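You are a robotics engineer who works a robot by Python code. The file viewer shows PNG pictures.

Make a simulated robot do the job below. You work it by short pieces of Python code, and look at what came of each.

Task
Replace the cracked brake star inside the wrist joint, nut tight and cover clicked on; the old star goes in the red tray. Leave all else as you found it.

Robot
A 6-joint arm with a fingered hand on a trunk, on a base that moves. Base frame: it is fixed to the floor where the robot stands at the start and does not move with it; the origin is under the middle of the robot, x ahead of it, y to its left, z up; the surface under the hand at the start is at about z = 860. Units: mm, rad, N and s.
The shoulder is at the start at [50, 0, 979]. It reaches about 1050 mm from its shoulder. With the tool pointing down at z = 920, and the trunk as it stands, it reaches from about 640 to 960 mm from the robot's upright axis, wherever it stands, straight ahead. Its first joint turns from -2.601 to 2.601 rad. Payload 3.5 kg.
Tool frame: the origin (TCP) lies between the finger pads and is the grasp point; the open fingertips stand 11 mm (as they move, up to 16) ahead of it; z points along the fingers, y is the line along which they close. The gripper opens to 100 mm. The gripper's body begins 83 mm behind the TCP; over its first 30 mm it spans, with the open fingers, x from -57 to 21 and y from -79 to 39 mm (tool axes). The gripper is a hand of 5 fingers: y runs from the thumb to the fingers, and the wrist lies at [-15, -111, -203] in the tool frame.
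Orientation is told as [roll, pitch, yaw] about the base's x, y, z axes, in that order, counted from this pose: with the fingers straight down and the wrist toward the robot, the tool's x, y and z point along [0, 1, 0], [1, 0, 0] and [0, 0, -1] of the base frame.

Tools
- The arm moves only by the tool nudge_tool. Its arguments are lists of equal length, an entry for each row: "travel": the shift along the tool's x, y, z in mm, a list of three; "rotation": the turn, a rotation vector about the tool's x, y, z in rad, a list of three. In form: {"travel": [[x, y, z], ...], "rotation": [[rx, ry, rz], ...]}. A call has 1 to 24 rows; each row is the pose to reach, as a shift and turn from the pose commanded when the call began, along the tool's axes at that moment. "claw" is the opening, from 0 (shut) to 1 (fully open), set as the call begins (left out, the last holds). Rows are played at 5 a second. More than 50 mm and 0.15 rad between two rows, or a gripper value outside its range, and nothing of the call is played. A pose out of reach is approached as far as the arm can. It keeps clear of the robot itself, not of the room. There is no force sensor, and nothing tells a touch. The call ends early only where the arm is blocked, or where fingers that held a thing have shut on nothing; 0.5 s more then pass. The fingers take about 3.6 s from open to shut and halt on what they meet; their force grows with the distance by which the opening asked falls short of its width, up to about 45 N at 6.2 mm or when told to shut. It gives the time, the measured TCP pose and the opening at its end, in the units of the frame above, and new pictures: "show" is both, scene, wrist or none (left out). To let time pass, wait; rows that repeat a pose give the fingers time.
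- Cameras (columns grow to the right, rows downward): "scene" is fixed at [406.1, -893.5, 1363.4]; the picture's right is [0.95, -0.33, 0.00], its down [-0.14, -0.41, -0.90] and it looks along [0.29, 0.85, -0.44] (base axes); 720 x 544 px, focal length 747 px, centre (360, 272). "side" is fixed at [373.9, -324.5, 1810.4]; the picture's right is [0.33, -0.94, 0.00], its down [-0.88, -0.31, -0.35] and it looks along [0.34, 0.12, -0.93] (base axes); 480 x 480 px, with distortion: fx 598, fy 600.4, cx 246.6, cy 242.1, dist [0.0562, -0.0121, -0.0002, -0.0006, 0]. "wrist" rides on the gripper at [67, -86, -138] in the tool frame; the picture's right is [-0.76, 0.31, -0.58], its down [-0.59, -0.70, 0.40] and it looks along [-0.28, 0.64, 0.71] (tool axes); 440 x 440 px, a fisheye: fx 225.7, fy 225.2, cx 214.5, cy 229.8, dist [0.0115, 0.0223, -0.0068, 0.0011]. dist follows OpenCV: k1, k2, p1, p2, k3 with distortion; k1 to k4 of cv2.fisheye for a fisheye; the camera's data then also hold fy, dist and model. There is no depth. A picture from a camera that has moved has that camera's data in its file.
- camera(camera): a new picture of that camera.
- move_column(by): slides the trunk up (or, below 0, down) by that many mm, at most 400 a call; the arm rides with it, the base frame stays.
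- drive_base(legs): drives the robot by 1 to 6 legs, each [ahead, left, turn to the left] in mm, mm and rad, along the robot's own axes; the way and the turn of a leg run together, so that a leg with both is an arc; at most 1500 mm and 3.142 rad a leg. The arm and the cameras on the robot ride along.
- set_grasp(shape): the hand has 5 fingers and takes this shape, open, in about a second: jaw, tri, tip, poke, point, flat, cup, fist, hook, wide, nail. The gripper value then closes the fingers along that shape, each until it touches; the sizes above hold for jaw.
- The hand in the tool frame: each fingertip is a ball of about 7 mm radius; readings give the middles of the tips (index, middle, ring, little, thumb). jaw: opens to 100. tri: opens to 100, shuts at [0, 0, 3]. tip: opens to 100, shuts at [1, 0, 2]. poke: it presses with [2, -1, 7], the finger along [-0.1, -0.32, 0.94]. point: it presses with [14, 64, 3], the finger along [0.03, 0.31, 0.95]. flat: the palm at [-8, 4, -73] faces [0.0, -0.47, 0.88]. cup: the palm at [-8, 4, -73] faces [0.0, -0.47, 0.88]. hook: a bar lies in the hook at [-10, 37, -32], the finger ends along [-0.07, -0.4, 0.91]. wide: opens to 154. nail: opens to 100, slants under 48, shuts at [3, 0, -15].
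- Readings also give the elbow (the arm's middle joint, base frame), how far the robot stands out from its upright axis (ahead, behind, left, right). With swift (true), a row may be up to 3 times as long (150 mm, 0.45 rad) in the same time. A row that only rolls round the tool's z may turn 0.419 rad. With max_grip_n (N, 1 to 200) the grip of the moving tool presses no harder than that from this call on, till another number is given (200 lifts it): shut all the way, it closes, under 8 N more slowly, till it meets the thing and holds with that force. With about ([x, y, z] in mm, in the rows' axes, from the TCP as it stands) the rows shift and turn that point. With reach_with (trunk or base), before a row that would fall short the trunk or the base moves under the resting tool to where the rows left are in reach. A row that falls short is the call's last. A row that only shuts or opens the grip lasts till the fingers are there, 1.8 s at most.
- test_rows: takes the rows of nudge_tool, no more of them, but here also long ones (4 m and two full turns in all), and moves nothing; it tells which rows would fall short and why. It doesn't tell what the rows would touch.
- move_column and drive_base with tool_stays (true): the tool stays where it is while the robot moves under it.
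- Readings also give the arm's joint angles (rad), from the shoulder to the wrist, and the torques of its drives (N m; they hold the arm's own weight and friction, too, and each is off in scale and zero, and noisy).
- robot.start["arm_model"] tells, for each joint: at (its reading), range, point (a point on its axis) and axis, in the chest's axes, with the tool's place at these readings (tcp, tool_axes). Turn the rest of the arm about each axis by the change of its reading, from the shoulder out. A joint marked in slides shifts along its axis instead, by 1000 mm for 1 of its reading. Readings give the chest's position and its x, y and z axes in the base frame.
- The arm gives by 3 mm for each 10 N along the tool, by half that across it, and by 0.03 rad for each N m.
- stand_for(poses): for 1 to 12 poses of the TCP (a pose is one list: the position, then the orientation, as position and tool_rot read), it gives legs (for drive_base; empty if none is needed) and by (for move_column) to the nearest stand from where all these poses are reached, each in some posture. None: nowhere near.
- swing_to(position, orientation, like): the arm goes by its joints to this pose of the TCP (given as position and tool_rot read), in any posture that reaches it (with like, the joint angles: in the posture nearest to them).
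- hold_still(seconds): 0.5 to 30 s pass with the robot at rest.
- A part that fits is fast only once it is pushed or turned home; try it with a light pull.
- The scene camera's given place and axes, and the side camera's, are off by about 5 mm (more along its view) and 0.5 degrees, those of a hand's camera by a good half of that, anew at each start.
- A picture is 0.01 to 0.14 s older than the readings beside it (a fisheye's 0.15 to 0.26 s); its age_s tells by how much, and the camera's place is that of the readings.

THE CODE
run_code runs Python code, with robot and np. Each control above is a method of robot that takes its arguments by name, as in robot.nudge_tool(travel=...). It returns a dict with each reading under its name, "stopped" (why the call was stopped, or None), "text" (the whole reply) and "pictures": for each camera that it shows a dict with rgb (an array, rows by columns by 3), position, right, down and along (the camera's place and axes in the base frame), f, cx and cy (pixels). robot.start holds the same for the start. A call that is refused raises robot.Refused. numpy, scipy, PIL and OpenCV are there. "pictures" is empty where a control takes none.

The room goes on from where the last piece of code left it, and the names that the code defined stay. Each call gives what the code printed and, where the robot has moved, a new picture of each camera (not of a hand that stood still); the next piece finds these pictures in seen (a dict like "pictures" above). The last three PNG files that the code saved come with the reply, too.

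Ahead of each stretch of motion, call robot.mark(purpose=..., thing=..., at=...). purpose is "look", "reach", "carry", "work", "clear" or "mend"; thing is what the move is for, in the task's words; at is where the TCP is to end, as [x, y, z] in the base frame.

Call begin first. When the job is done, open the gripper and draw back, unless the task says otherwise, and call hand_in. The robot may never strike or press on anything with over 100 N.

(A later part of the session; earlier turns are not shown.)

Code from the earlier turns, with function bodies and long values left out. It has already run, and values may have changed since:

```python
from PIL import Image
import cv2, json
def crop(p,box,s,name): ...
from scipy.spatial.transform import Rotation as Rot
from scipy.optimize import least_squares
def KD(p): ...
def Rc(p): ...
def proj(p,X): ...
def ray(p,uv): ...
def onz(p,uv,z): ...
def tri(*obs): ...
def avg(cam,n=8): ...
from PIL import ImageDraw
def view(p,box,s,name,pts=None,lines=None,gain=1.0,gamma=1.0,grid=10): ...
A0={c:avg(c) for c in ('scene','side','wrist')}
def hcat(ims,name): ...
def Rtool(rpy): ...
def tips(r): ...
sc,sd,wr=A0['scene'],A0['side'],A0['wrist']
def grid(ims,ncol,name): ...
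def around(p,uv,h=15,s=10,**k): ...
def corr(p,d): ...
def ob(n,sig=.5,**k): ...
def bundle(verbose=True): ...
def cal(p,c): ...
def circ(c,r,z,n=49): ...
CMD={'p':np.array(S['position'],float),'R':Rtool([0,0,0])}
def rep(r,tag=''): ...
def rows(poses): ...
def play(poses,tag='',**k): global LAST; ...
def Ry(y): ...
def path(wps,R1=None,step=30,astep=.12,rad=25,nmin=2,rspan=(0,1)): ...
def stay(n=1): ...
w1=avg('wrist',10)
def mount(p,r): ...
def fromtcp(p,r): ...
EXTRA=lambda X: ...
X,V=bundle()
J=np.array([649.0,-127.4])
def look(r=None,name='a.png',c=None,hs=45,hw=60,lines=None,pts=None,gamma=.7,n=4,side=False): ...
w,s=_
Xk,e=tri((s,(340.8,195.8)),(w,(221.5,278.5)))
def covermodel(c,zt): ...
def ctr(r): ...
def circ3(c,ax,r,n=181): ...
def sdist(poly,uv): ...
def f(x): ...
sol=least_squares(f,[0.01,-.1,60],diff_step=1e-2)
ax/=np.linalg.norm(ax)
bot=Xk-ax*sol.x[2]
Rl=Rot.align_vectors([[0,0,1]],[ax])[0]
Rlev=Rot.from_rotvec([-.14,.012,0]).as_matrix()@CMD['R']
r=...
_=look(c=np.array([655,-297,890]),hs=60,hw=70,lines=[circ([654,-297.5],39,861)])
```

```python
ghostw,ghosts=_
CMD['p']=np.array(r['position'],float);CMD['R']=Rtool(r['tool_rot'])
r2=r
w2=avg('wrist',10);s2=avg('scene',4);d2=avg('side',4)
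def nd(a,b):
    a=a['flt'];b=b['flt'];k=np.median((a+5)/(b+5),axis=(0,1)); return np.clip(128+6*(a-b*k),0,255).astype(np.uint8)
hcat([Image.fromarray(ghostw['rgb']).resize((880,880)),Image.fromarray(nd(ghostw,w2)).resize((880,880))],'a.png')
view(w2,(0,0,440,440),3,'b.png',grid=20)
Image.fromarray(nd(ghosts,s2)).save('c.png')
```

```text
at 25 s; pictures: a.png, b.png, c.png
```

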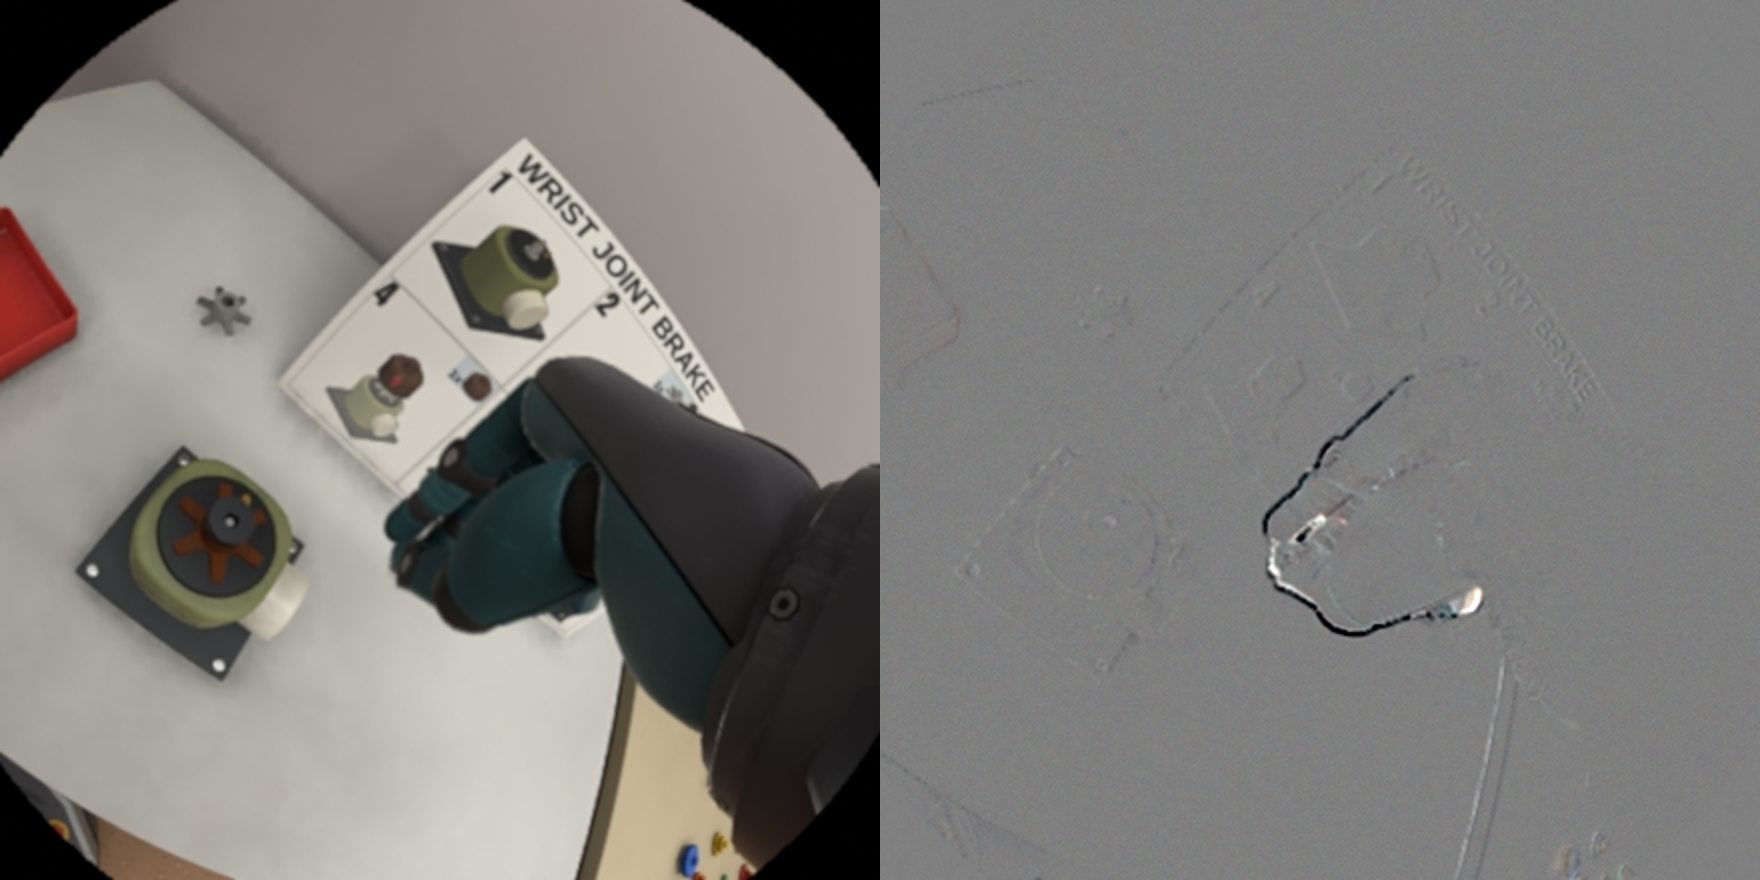

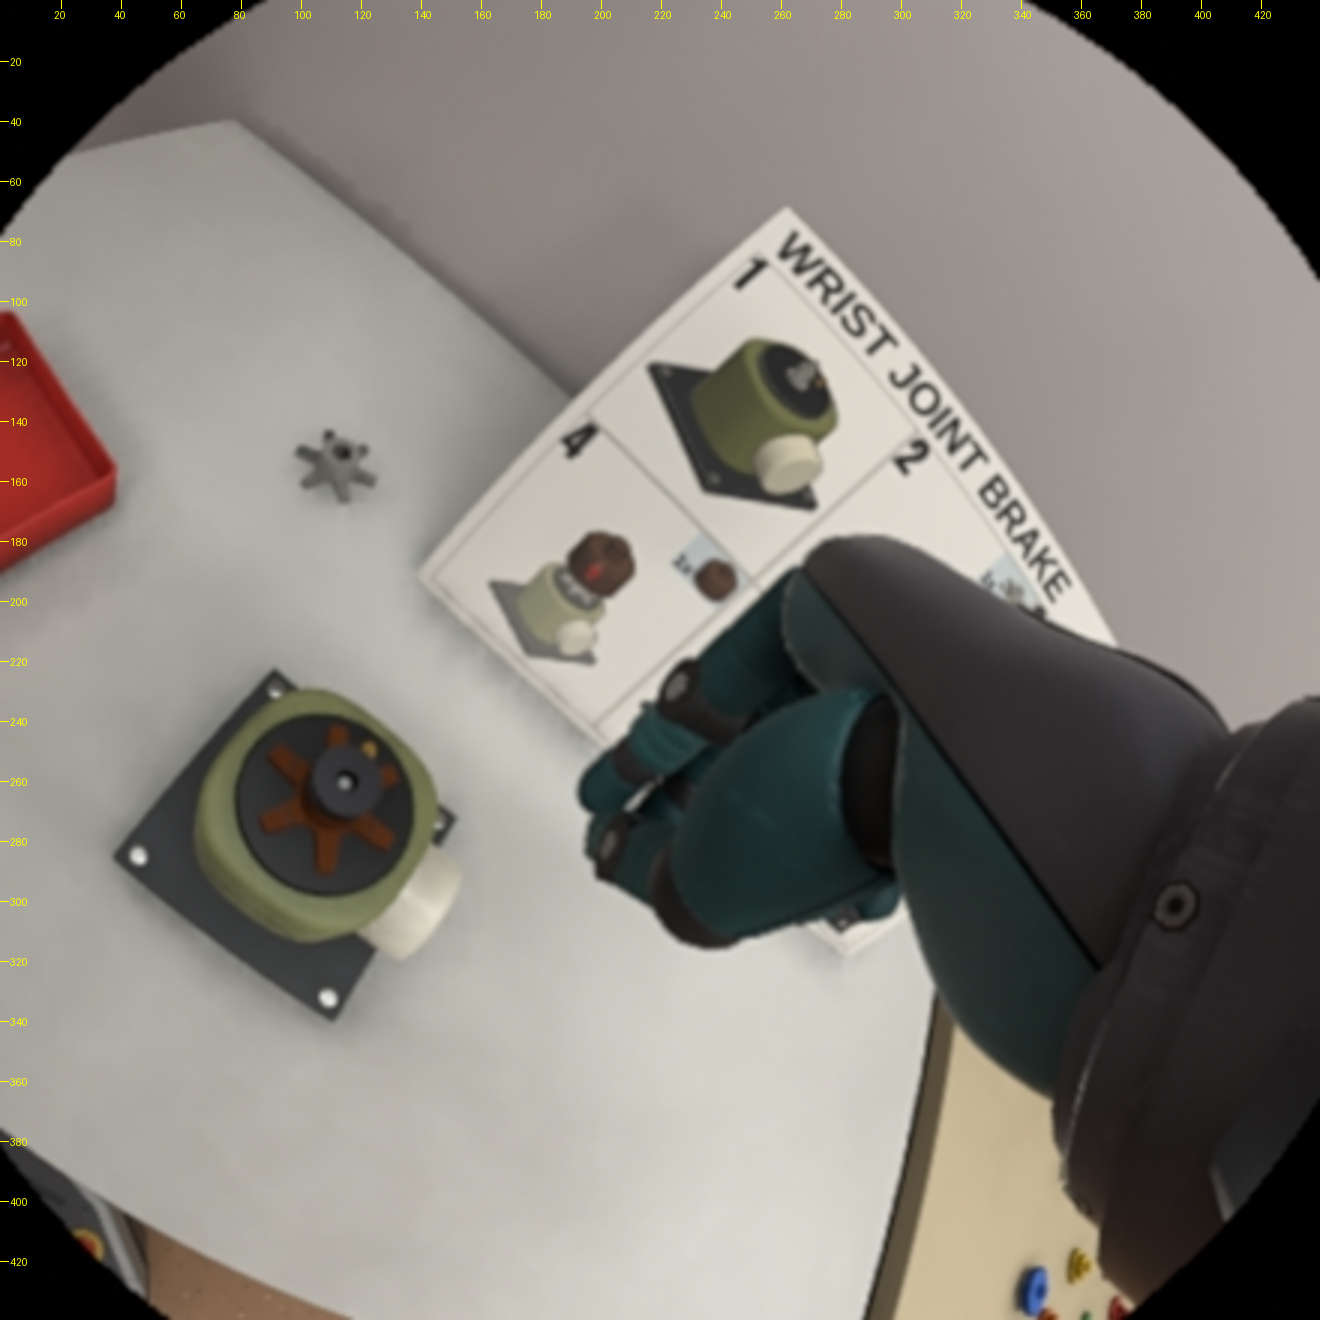

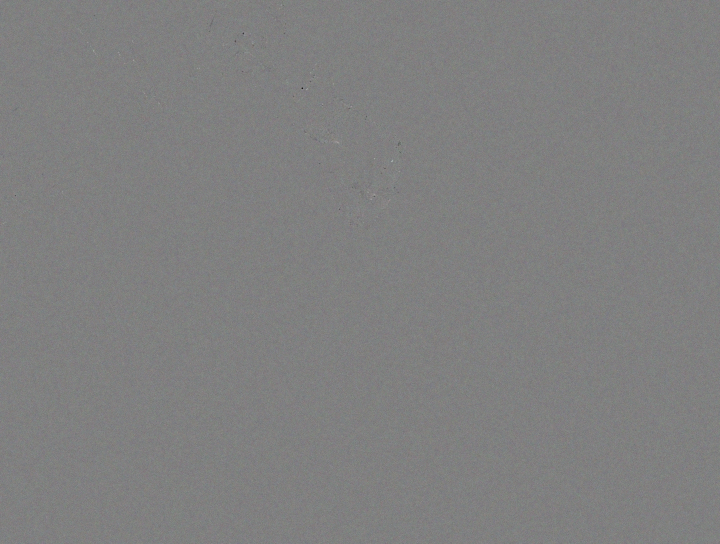

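```python
W2=cal(fromtcp(w2,r2),'wrist')
for uv in [(311,330),(303,375),(287,438),(0,377),(60,412),(115,438)]: print('edge',onz(W2,uv,861))
for uv in [(317,342),(310,380),(296,438)]: print('beige',[onz(W2,uv,z).round() for z in (861,750,0)])
for uv in [(344,430),(358,421)]: print('items',[onz(W2,uv,z).round() for z in (861,750,0)])
print(tri((W2,(344,430)),(V['w1'],(367,431))))
s3=robot.camera(camera='scene')['pictures']['scene'];d3=robot.camera(camera='side')['pictures']['side']
hcat([view(A0['side'],(0,0,480,480),1.7,None,gamma=.7,grid=40),view(d3,(0,0,480,480),1.7,None,gamma=.7,grid=40)],'a.png')
hcat([view(p,(280,300,440,440),3.5,None,grid=20) for p in (wr,w1,w2)],'b.png')
view(s3,(0,0,720,544),2,'c.png',gamma=.7,grid=40)
```

```text
edge [ 806.081 -654.228  861.   ]
edge [ 675.431 -648.167  861.   ]
edge [ 510.912 -639.626  861.   ]
edge [459.675 -84.653 861.   ]
edge [ 459.659 -170.807  861.   ]
edge [ 454.38  -253.378  861.   ]
beige [array([ 784., -696.,  861.]), array([ 857., -891.,  750.]), array([ 1355., -2204.,     0.])]
beige [array([ 670., -688.,  861.]), array([ 705., -880.,  750.]), array([  944., -2175.,     0.])]
beige [array([ 512., -680.,  861.]), array([ 494., -869.,  750.]), array([  374., -2145.,     0.])]
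items [array([ 539., -994.,  861.]), array([  530., -1288.,   750.]), array([  472., -3278.,     0.])]
items [array([  575., -1135.,   861.]), array([  579., -1477.,   750.]), array([  603., -3787.,     0.])]
(array([ 541.855, -839.294,  919.291]), [[-0.1, 0.5], [0.1, -0.5]])
at 25 s; pictures: a.png, b.png, c.png
```

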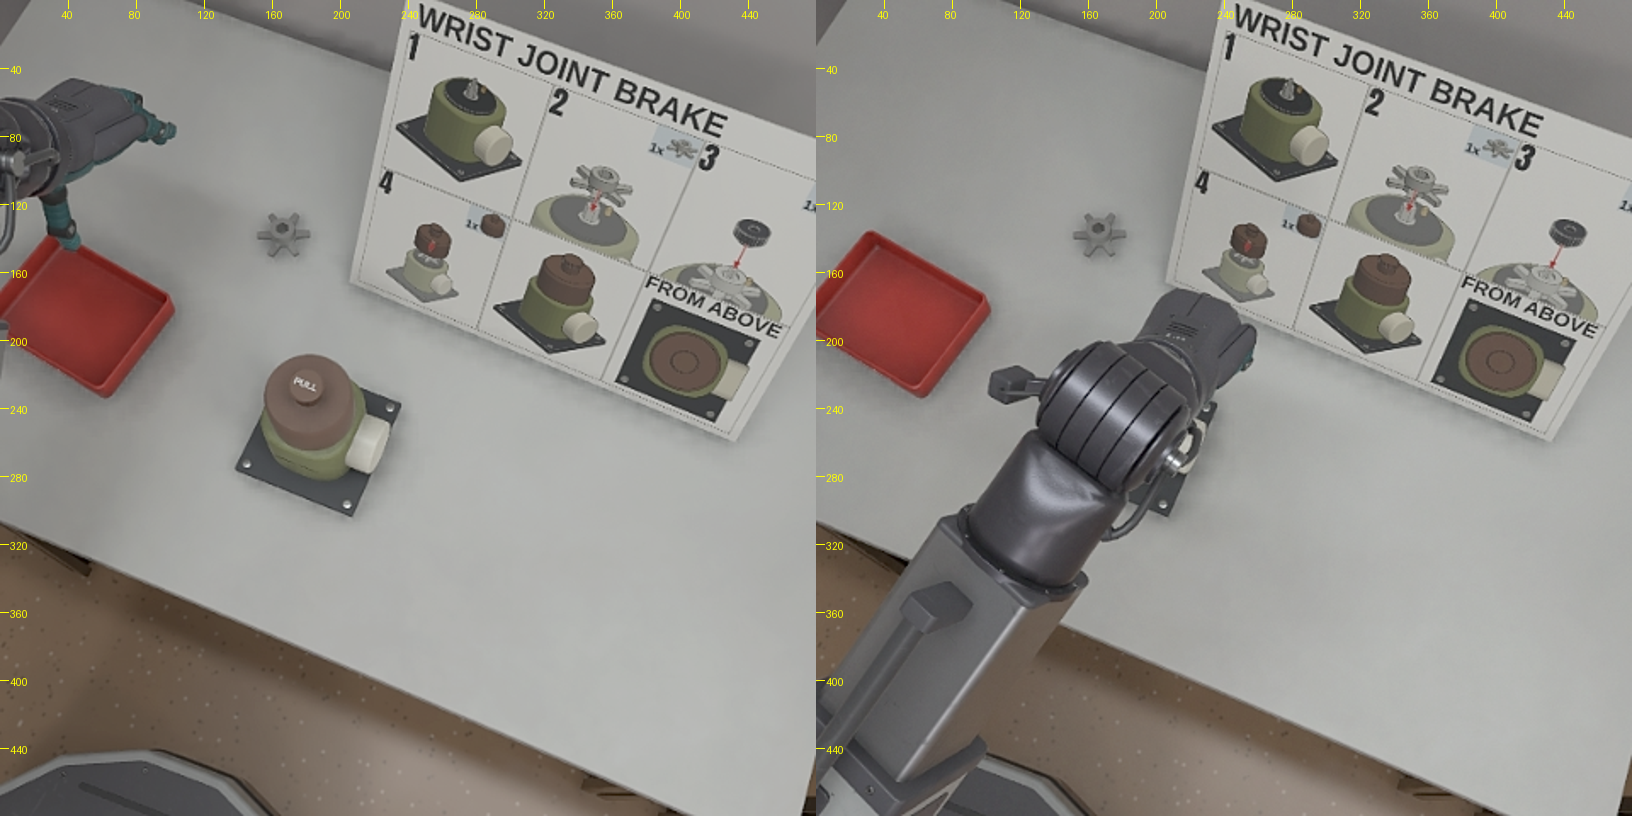

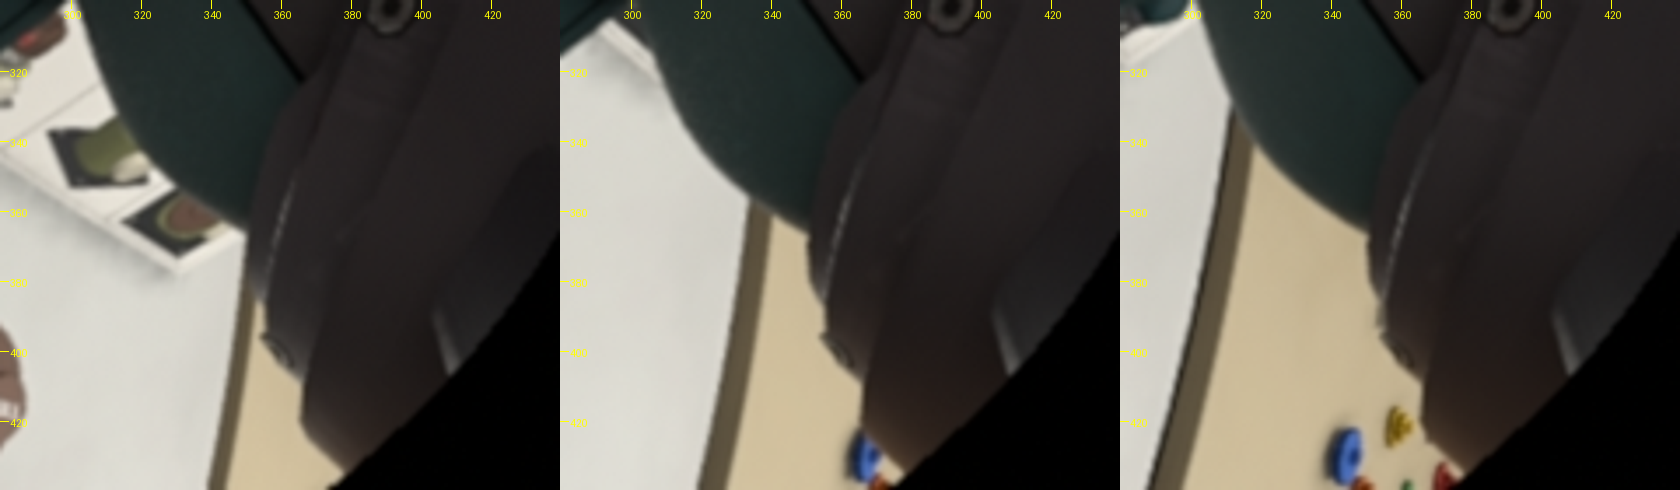

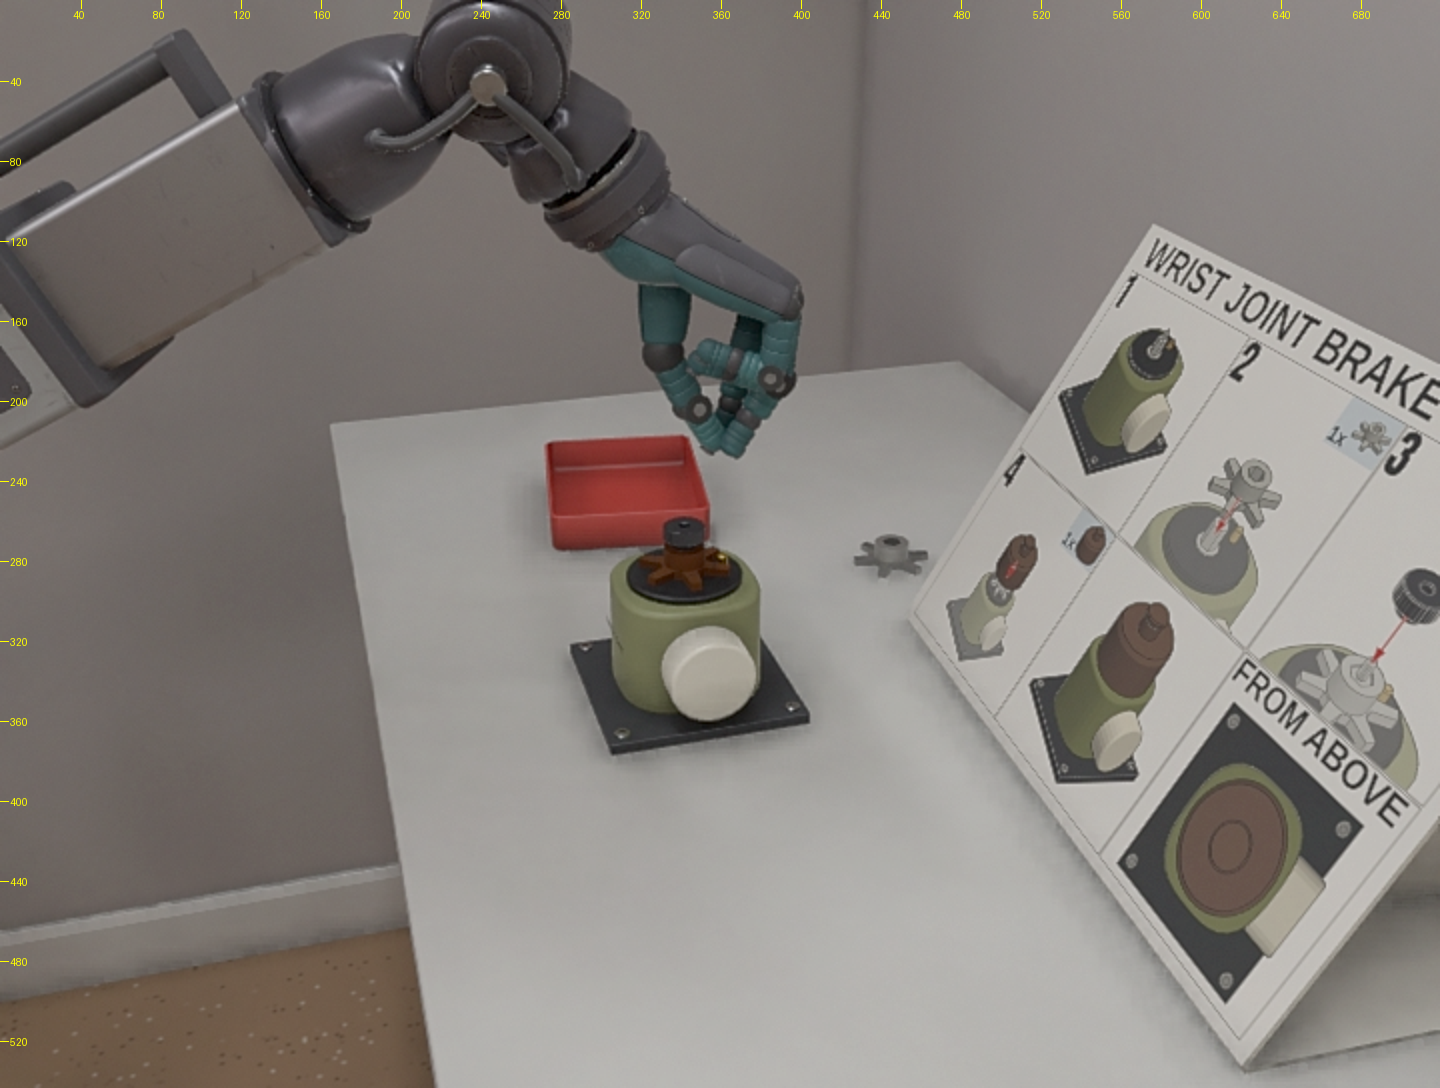

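```python
_play=play
def play(poses,tag='',**k):
    r=_play(poses,tag,**k)
    if r['stopped'] and 'commanded pose is now the measured' in r['stopped']:
        CMD['p']=np.array(r['position'],float);CMD['R']=Rtool(r['tool_rot'])
    return r
tgt=[540,-470,1190]
print(robot.test_rows(**rows([(tgt,Ry(-1.6))]))['text'])
robot.mark(purpose='mend',thing='cover (find where it fell)',at=tgt)
r=play(path([tgt],Ry(-1.6),step=35,astep=.13))
w3=avg('wrist',6);W3=cal(fromtcp(w3,r),'wrist');view(W3,(0,0,440,440),3,'a.png',grid=20,gamma=.8)
```

```text
every row is in reach
fingertips at the last pose, as now bent (base frame): [[548.0, -474.0, 1191.0], [531.0, -472.0, 1188.0], [518.0, -450.0, 1241.0], [509.0, -451.0, 1249.0], [540.0, -464.0, 1190.0]]
 t 29.5 stop None pos [540.5, -468.0, 1190.1] err [0.5 2.  0.1] rot [0.0, -0.005, -1.597] w 0.1
   tips [[7.9, 5.7, 0.5], [-9.2, 4.2, 3.6], [-22.9, -18.0, -49.2], [-32.0, -17.5, -57.1], [-0.3, -4.3, 2.0]]
   q [0.639, 2.176, 0.0, 0.246, -0.527, -1.738, 0.75] tau [-0.68, 15.28, -0.19, 14.58, -0.6, 0.4, -0.07] chest [-1.3, 0.3, 979.3]
at 30 s; pictures: scene, wrist, side, a.png
```

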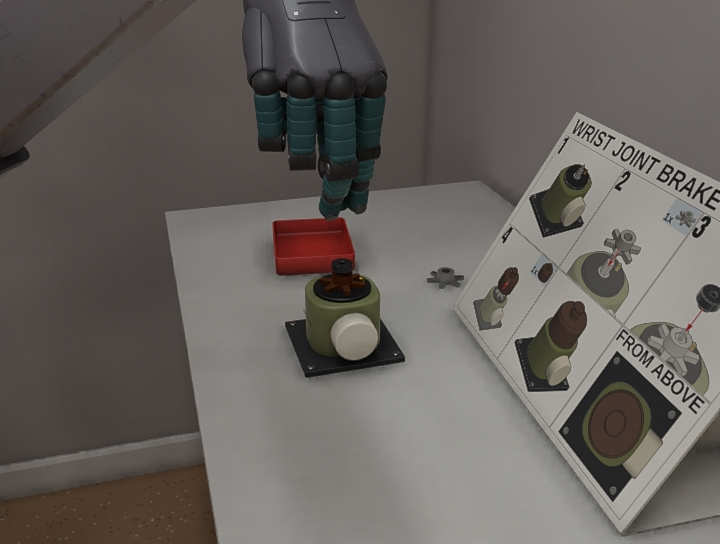

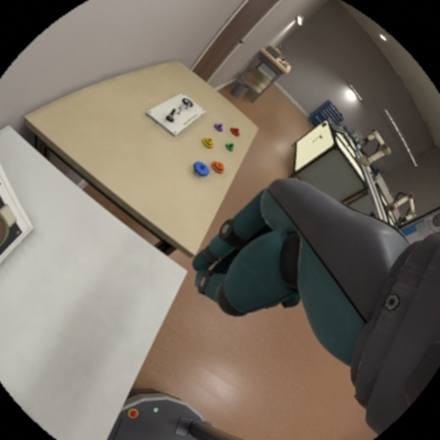

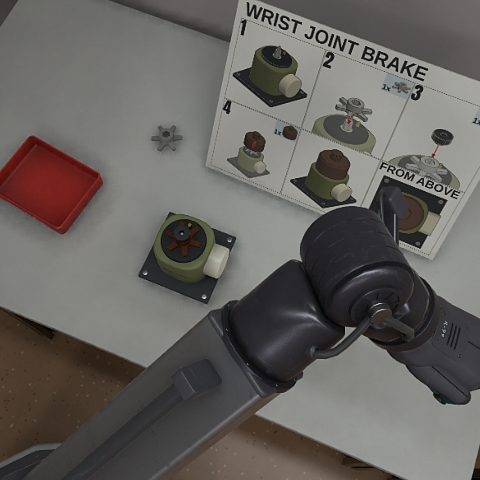

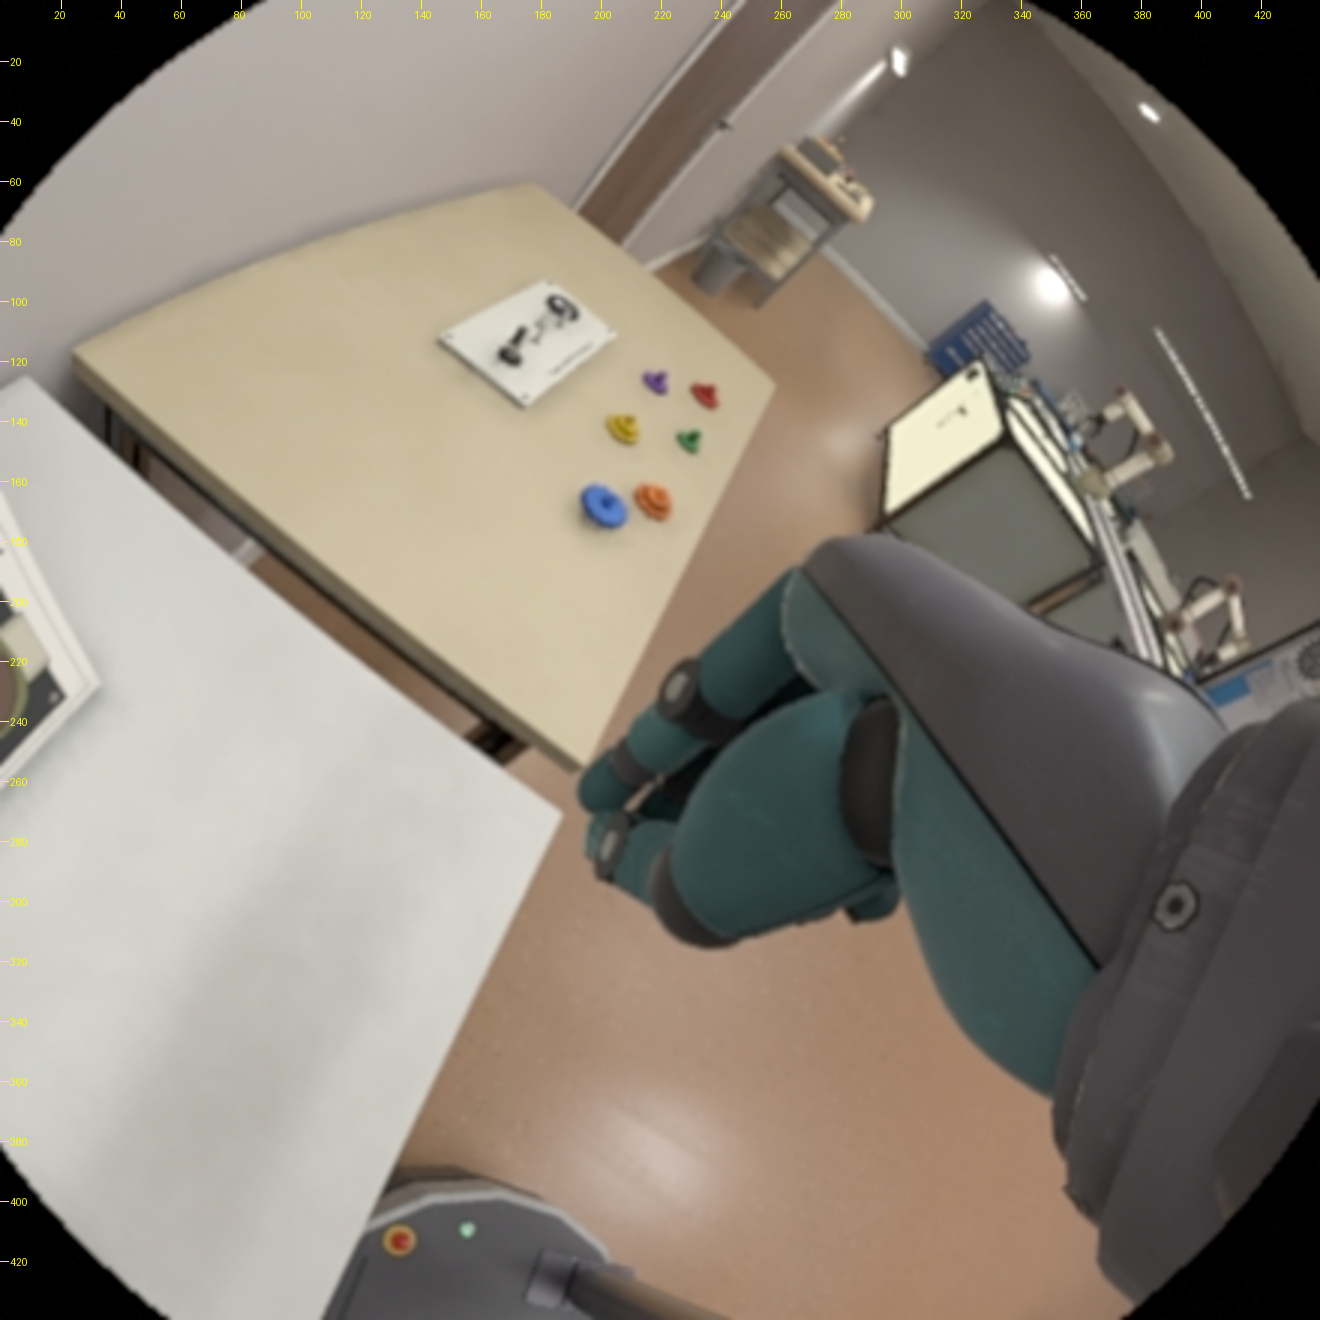

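```python
d_open=cal(avg('side',6),'side')
for uv in [(240,180),(290,170),(200,300),(240,320),(300,310),(350,370),(340,205),(250,100)]: print(uv,onz(W3,uv,0).round())
tgt=[250,-660,1120]
print(robot.test_rows(**rows([(tgt,Ry(-2.5))]))['text'])
robot.mark(purpose='mend',thing='cover (find where it fell)',at=tgt)
r=play(path([tgt],Ry(-2.5),step=35,astep=.13),claw=.15)
w4=avg('wrist',6);W4=cal(fromtcp(w4,r),'wrist');view(W4,(0,0,440,440),3,'a.png',grid=20,gamma=.8)
```

```text
(240, 180) [  -13. -2388.     0.]
(290, 170) [ -784. -3593.     0.]
(200, 300) [ -49. -973.    0.]
(240, 320) [-432. -990.    0.]
(300, 310) [-1177. -1401.     0.]
(350, 370) [-2537. -1025.     0.]
(340, 205) [-2497. -4384.     0.]
(250, 100) [  372. -4829.     0.]
every row is in reach
fingertips at the last pose, as now bent (base frame): [[251.0, -668.0, 1121.0], [242.0, -654.0, 1118.0], [251.0, -630.0, 1171.0], [245.0, -623.0, 1179.0], [254.0, -657.0, 1120.0]]
 t 32.8 stop None pos [248.1, -660.2, 1120.9] err [-1.9 -0.2  0.9] rot [0.006, -0.001, -2.5] w 16.3
   tips [[8.7, 14.4, 2.7], [-9.0, 15.0, 3.5], [-22.9, -17.2, -40.6], [-33.1, -16.4, -49.5], [0.6, -16.3, 3.1]]
   q [1.121, 2.061, 0.0, 0.251, -0.663, -1.845, 1.124] tau [-0.94, 16.44, 0.04, 11.99, -0.81, 0.36, -0.09] chest [-2.6, -0.2, 979.8]
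at 33 s; pictures: scene, wrist, side, a.png
```

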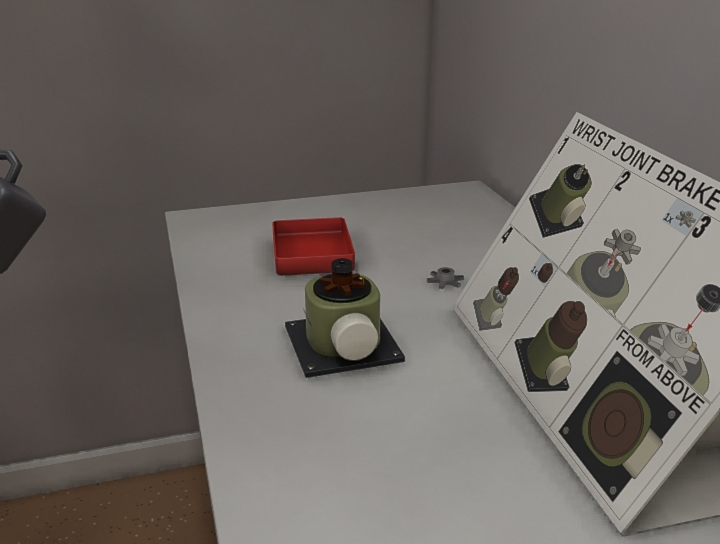

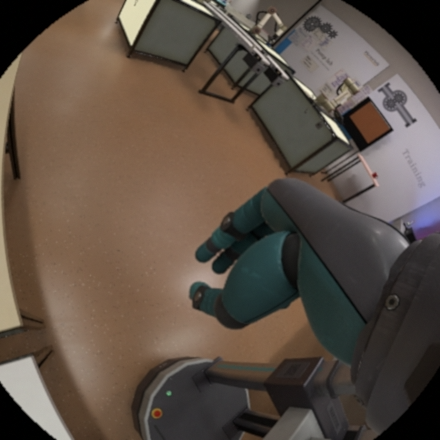

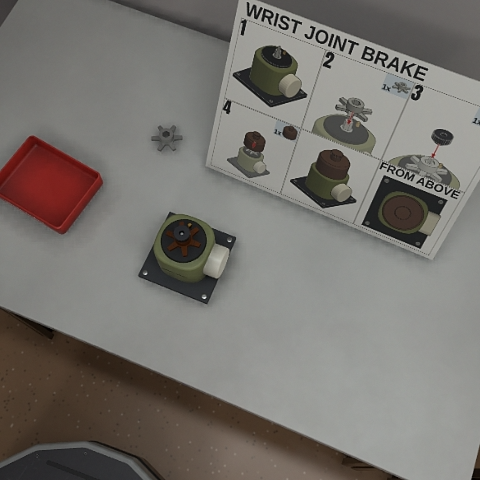

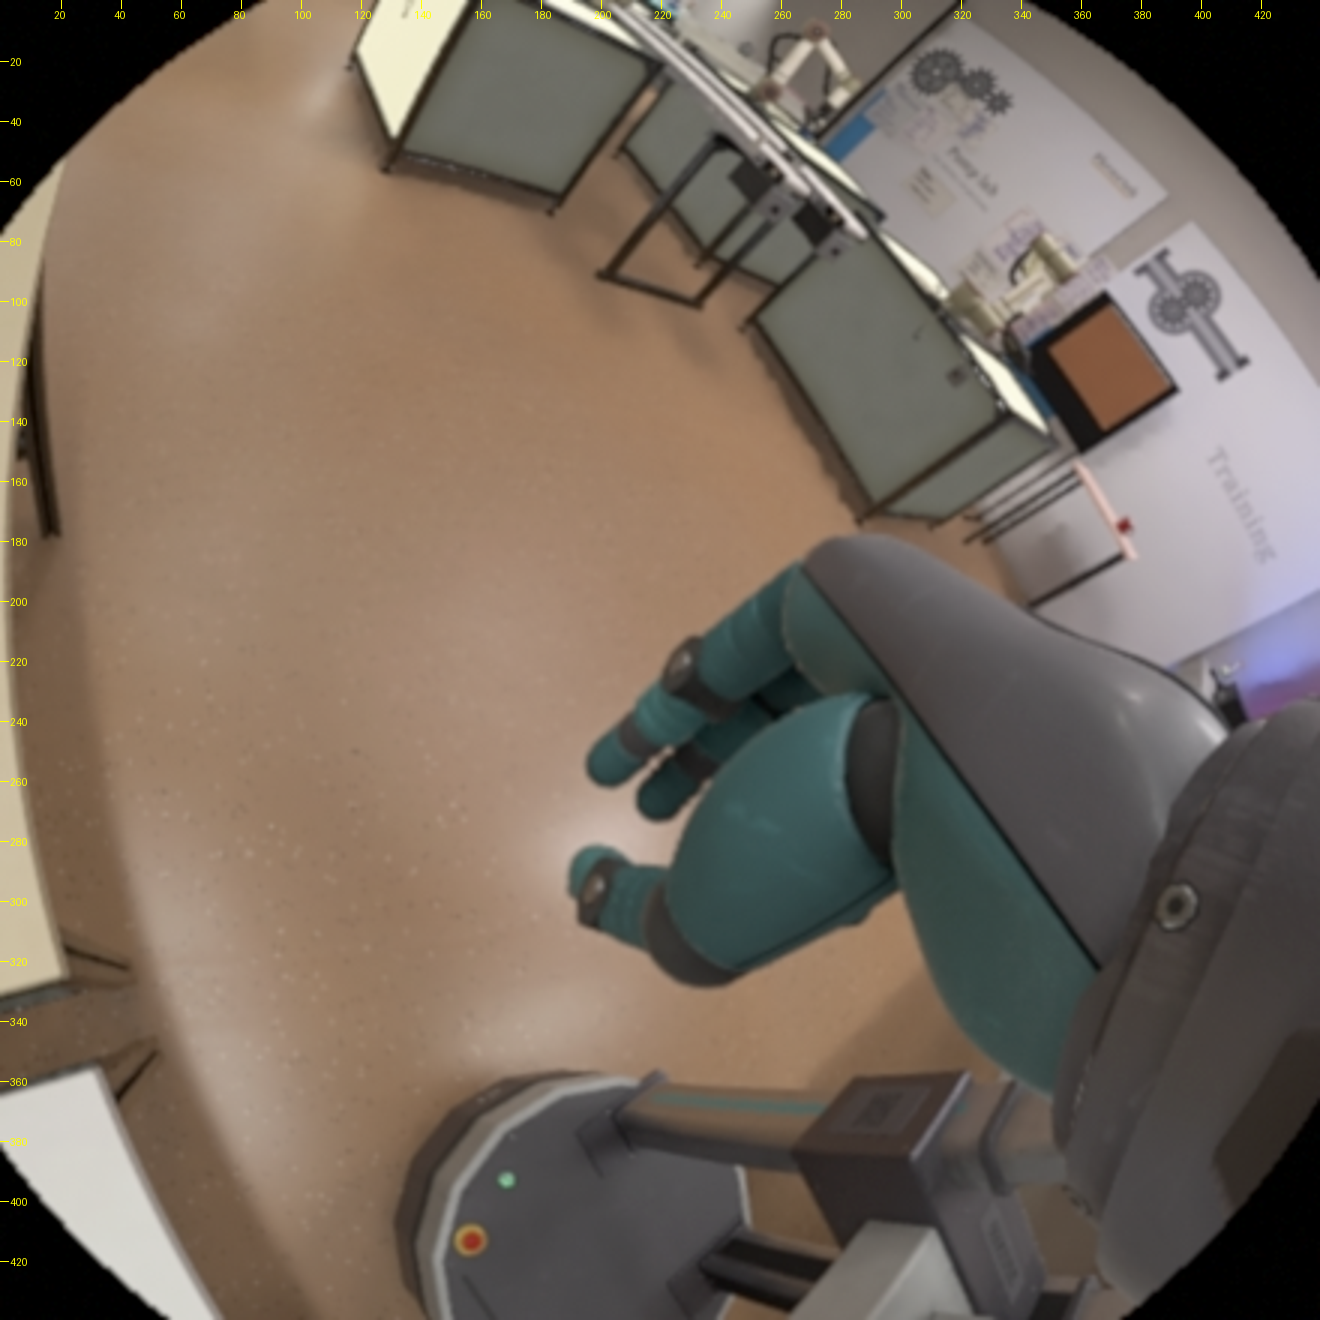

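```python
d_open=cal(avg('side',8),'side');s_open=cal(avg('scene',8),'scene')
tgt=[130,-780,660]
print(robot.test_rows(**rows([(tgt,Ry(-0.6))]))['text'])
robot.mark(purpose='mend',thing='cover (look under the tables)',at=tgt)
r=play(path([[130,-780,1050],tgt],Ry(-0.6),step=35,astep=.13,rad=80))
w5=avg('wrist',6);W5=cal(fromtcp(w5,r),'wrist');view(W5,(0,0,440,440),3,'a.png',grid=20,gamma=.8)
```

```text
every row is in reach
fingertips at the last pose, as now bent (base frame): [[147.0, -780.0, 659.0], [138.0, -796.0, 658.0], [103.0, -789.0, 703.0], [99.0, -798.0, 711.0], [117.0, -771.0, 659.0]]
 t 38.2 stop None pos [131.2, -780.9, 662.5] err [ 1.2 -0.9  2.5] rot [0.0, -0.003, -0.601] w 16.3
   tips [[8.7, 14.4, 2.7], [-9.0, 15.0, 3.5], [-22.9, -17.2, -40.6], [-33.1, -16.4, -49.5], [0.6, -16.3, 3.1]]
   q [1.597, 1.415, 0.0, 0.257, 0.602, -1.107, -1.187] tau [-0.37, 18.52, 0.0, -3.89, 0.63, 0.25, -0.07] chest [-3.1, -0.4, 979.8]
at 38 s; pictures: scene, wrist, side, a.png
```

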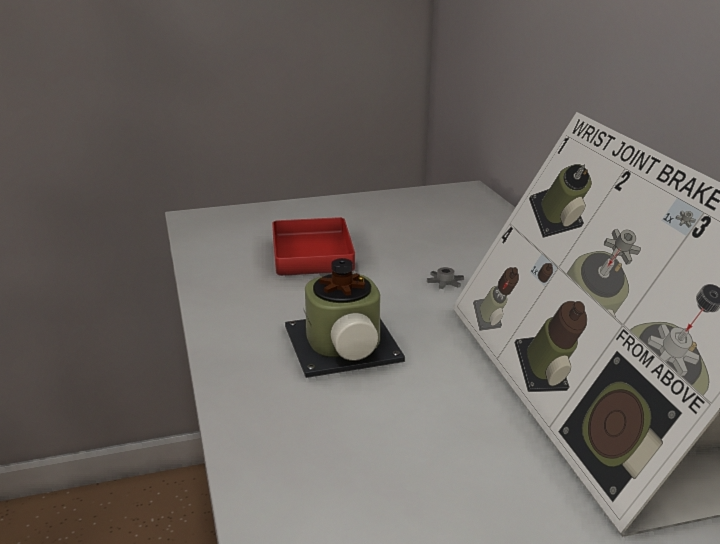

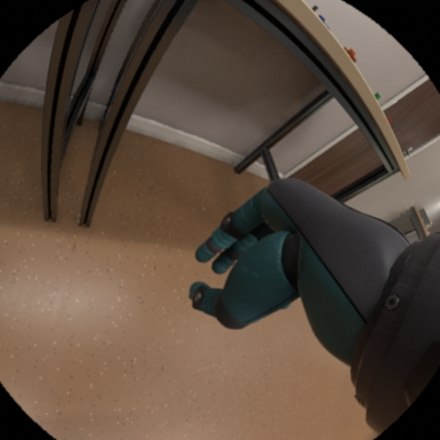

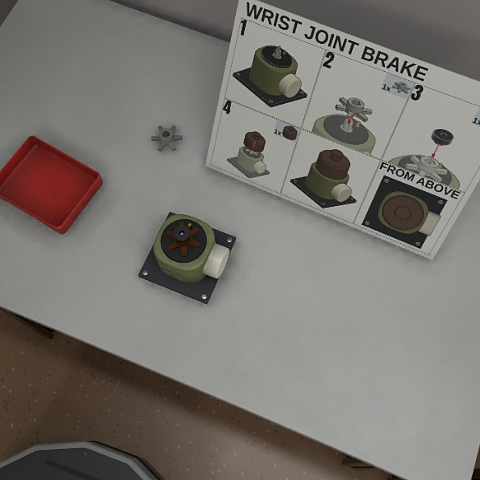

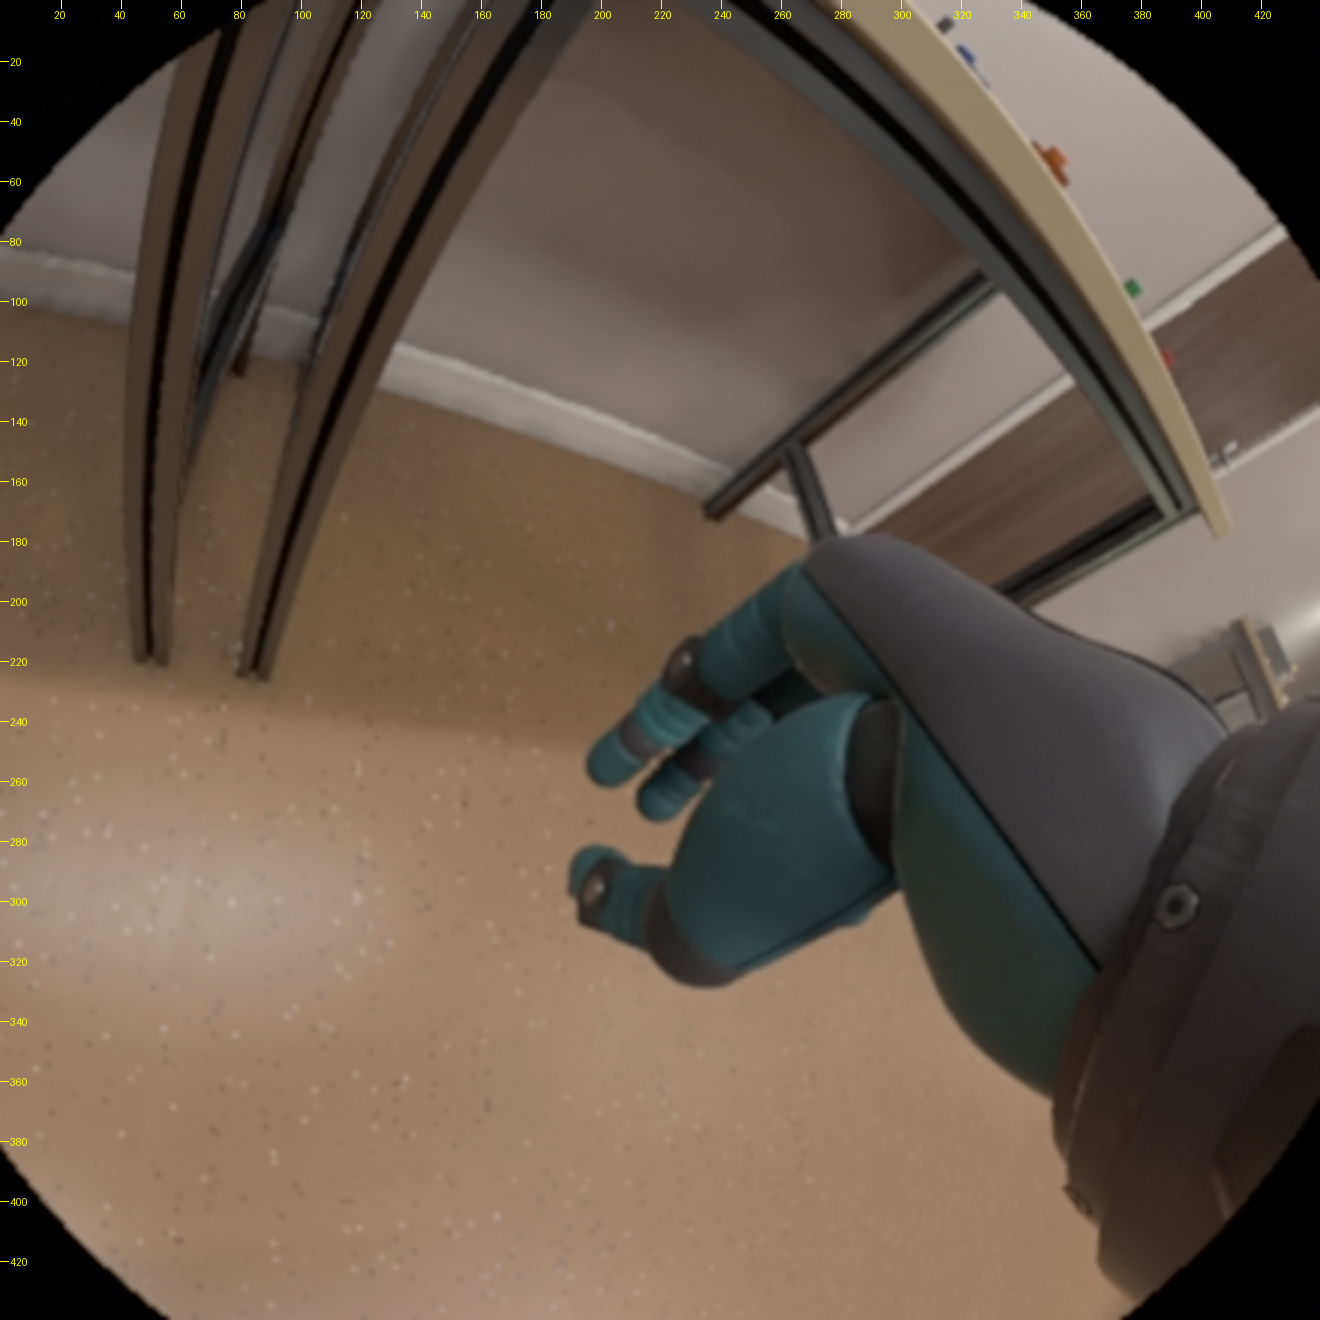

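```python
tgt=[120,-690,640]
print(robot.test_rows(**rows([(tgt,Ry(0.55))]))['text'])
robot.mark(purpose='mend',thing='cover (look under the work table)',at=tgt)
r=play(path([tgt],Ry(0.55),step=35,astep=.13,rad=80))
w6=avg('wrist',6);W6=cal(fromtcp(w6,r),'wrist');view(W6,(0,0,440,440),3,'a.png',grid=20,gamma=.8)
HM=np.zeros((440,440),np.uint8);cv2.circle(HM,(214,230),258,1,-1)
cv2.fillPoly(HM,[np.array([(192,250),(228,210),(272,177),(300,178),(440,230),(440,440),(365,440),(350,368),(300,305),(235,330),(188,305)])],0)
def floormap(views,xr=(-3500,1500),yr=(-5000,2000),res=5,z=0):
    xs=np.arange(xr[1],xr[0],-res);ys=np.arange(yr[1],yr[0],-res)
    G=np.stack(np.meshgrid(xs,ys,indexing='ij'),-1).reshape(-1,2);G=np.c_[G,np.full(len(G),z)]
    out=np.zeros((len(G),3),np.uint8);best=np.full(len(G),1e9)
    for p in views:
        uv=proj(p,G);ok=(uv>=0).all(1)&(uv<439).all(1);ui=np.clip(uv.round().astype(int),0,439);ok&=HM[ui[:,1],ui[:,0]]>0
        o=np.array(p['position']);d=np.linalg.norm(G-o,axis=1)
        if o[2]>861:
            H=o+(G-o)*(861-o[2])/(z-o[2]); ok&=~((H[:,0]>463+.048*H[:,1])&(H[:,1]<400)&(H[:,1]>-1750))
        ok&=d<best;best[ok]=d[ok]
        im=cv2.remap(p['rgb'],uv[:,0].reshape(len(xs),-1).astype(np.float32),uv[:,1].reshape(len(xs),-1).astype(np.float32),cv2.INTER_LINEAR).reshape(-1,3);out[ok]=im[ok]
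    im=Image.fromarray(out.reshape(len(xs),len(ys),3));d=ImageDraw.Draw(im)
    for x in range(-6000,3000,500):d.text((0,(xr[1]-x)/res-5),'x%d'%x,fill='yellow')
    for y in range(-8000,4000,500):d.text(((yr[1]-y)/res-10,0),'y%d'%y,fill='yellow')
    return im
floormap([W3,W4,W5,W6]).save('b.png')
```

```text
every row is in reach
fingertips at the last pose, as now bent (base frame): [[127.0, -675.0, 639.0], [138.0, -689.0, 638.0], [118.0, -718.0, 683.0], [124.0, -726.0, 691.0], [107.0, -698.0, 639.0]]
 t 41.1 stop None pos [120.0, -690.1, 642.6] err [ 0.  -0.1  2.6] rot [-0.003, 0.002, 0.55] w 16.3
   tips [[8.7, 14.4, 2.7], [-9.0, 15.0, 3.5], [-22.9, -17.2, -40.6], [-33.1, -16.4, -49.5], [0.6, -16.3, 3.1]]
   q [1.592, 1.398, 0.0, 0.291, 0.539, -1.752, -2.142] tau [-0.6, 19.64, -0.41, -3.67, 0.65, -0.52, -0.14] chest [-3.1, -0.5, 979.8]
at 41 s; pictures: scene, wrist, side, a.png, b.png
```

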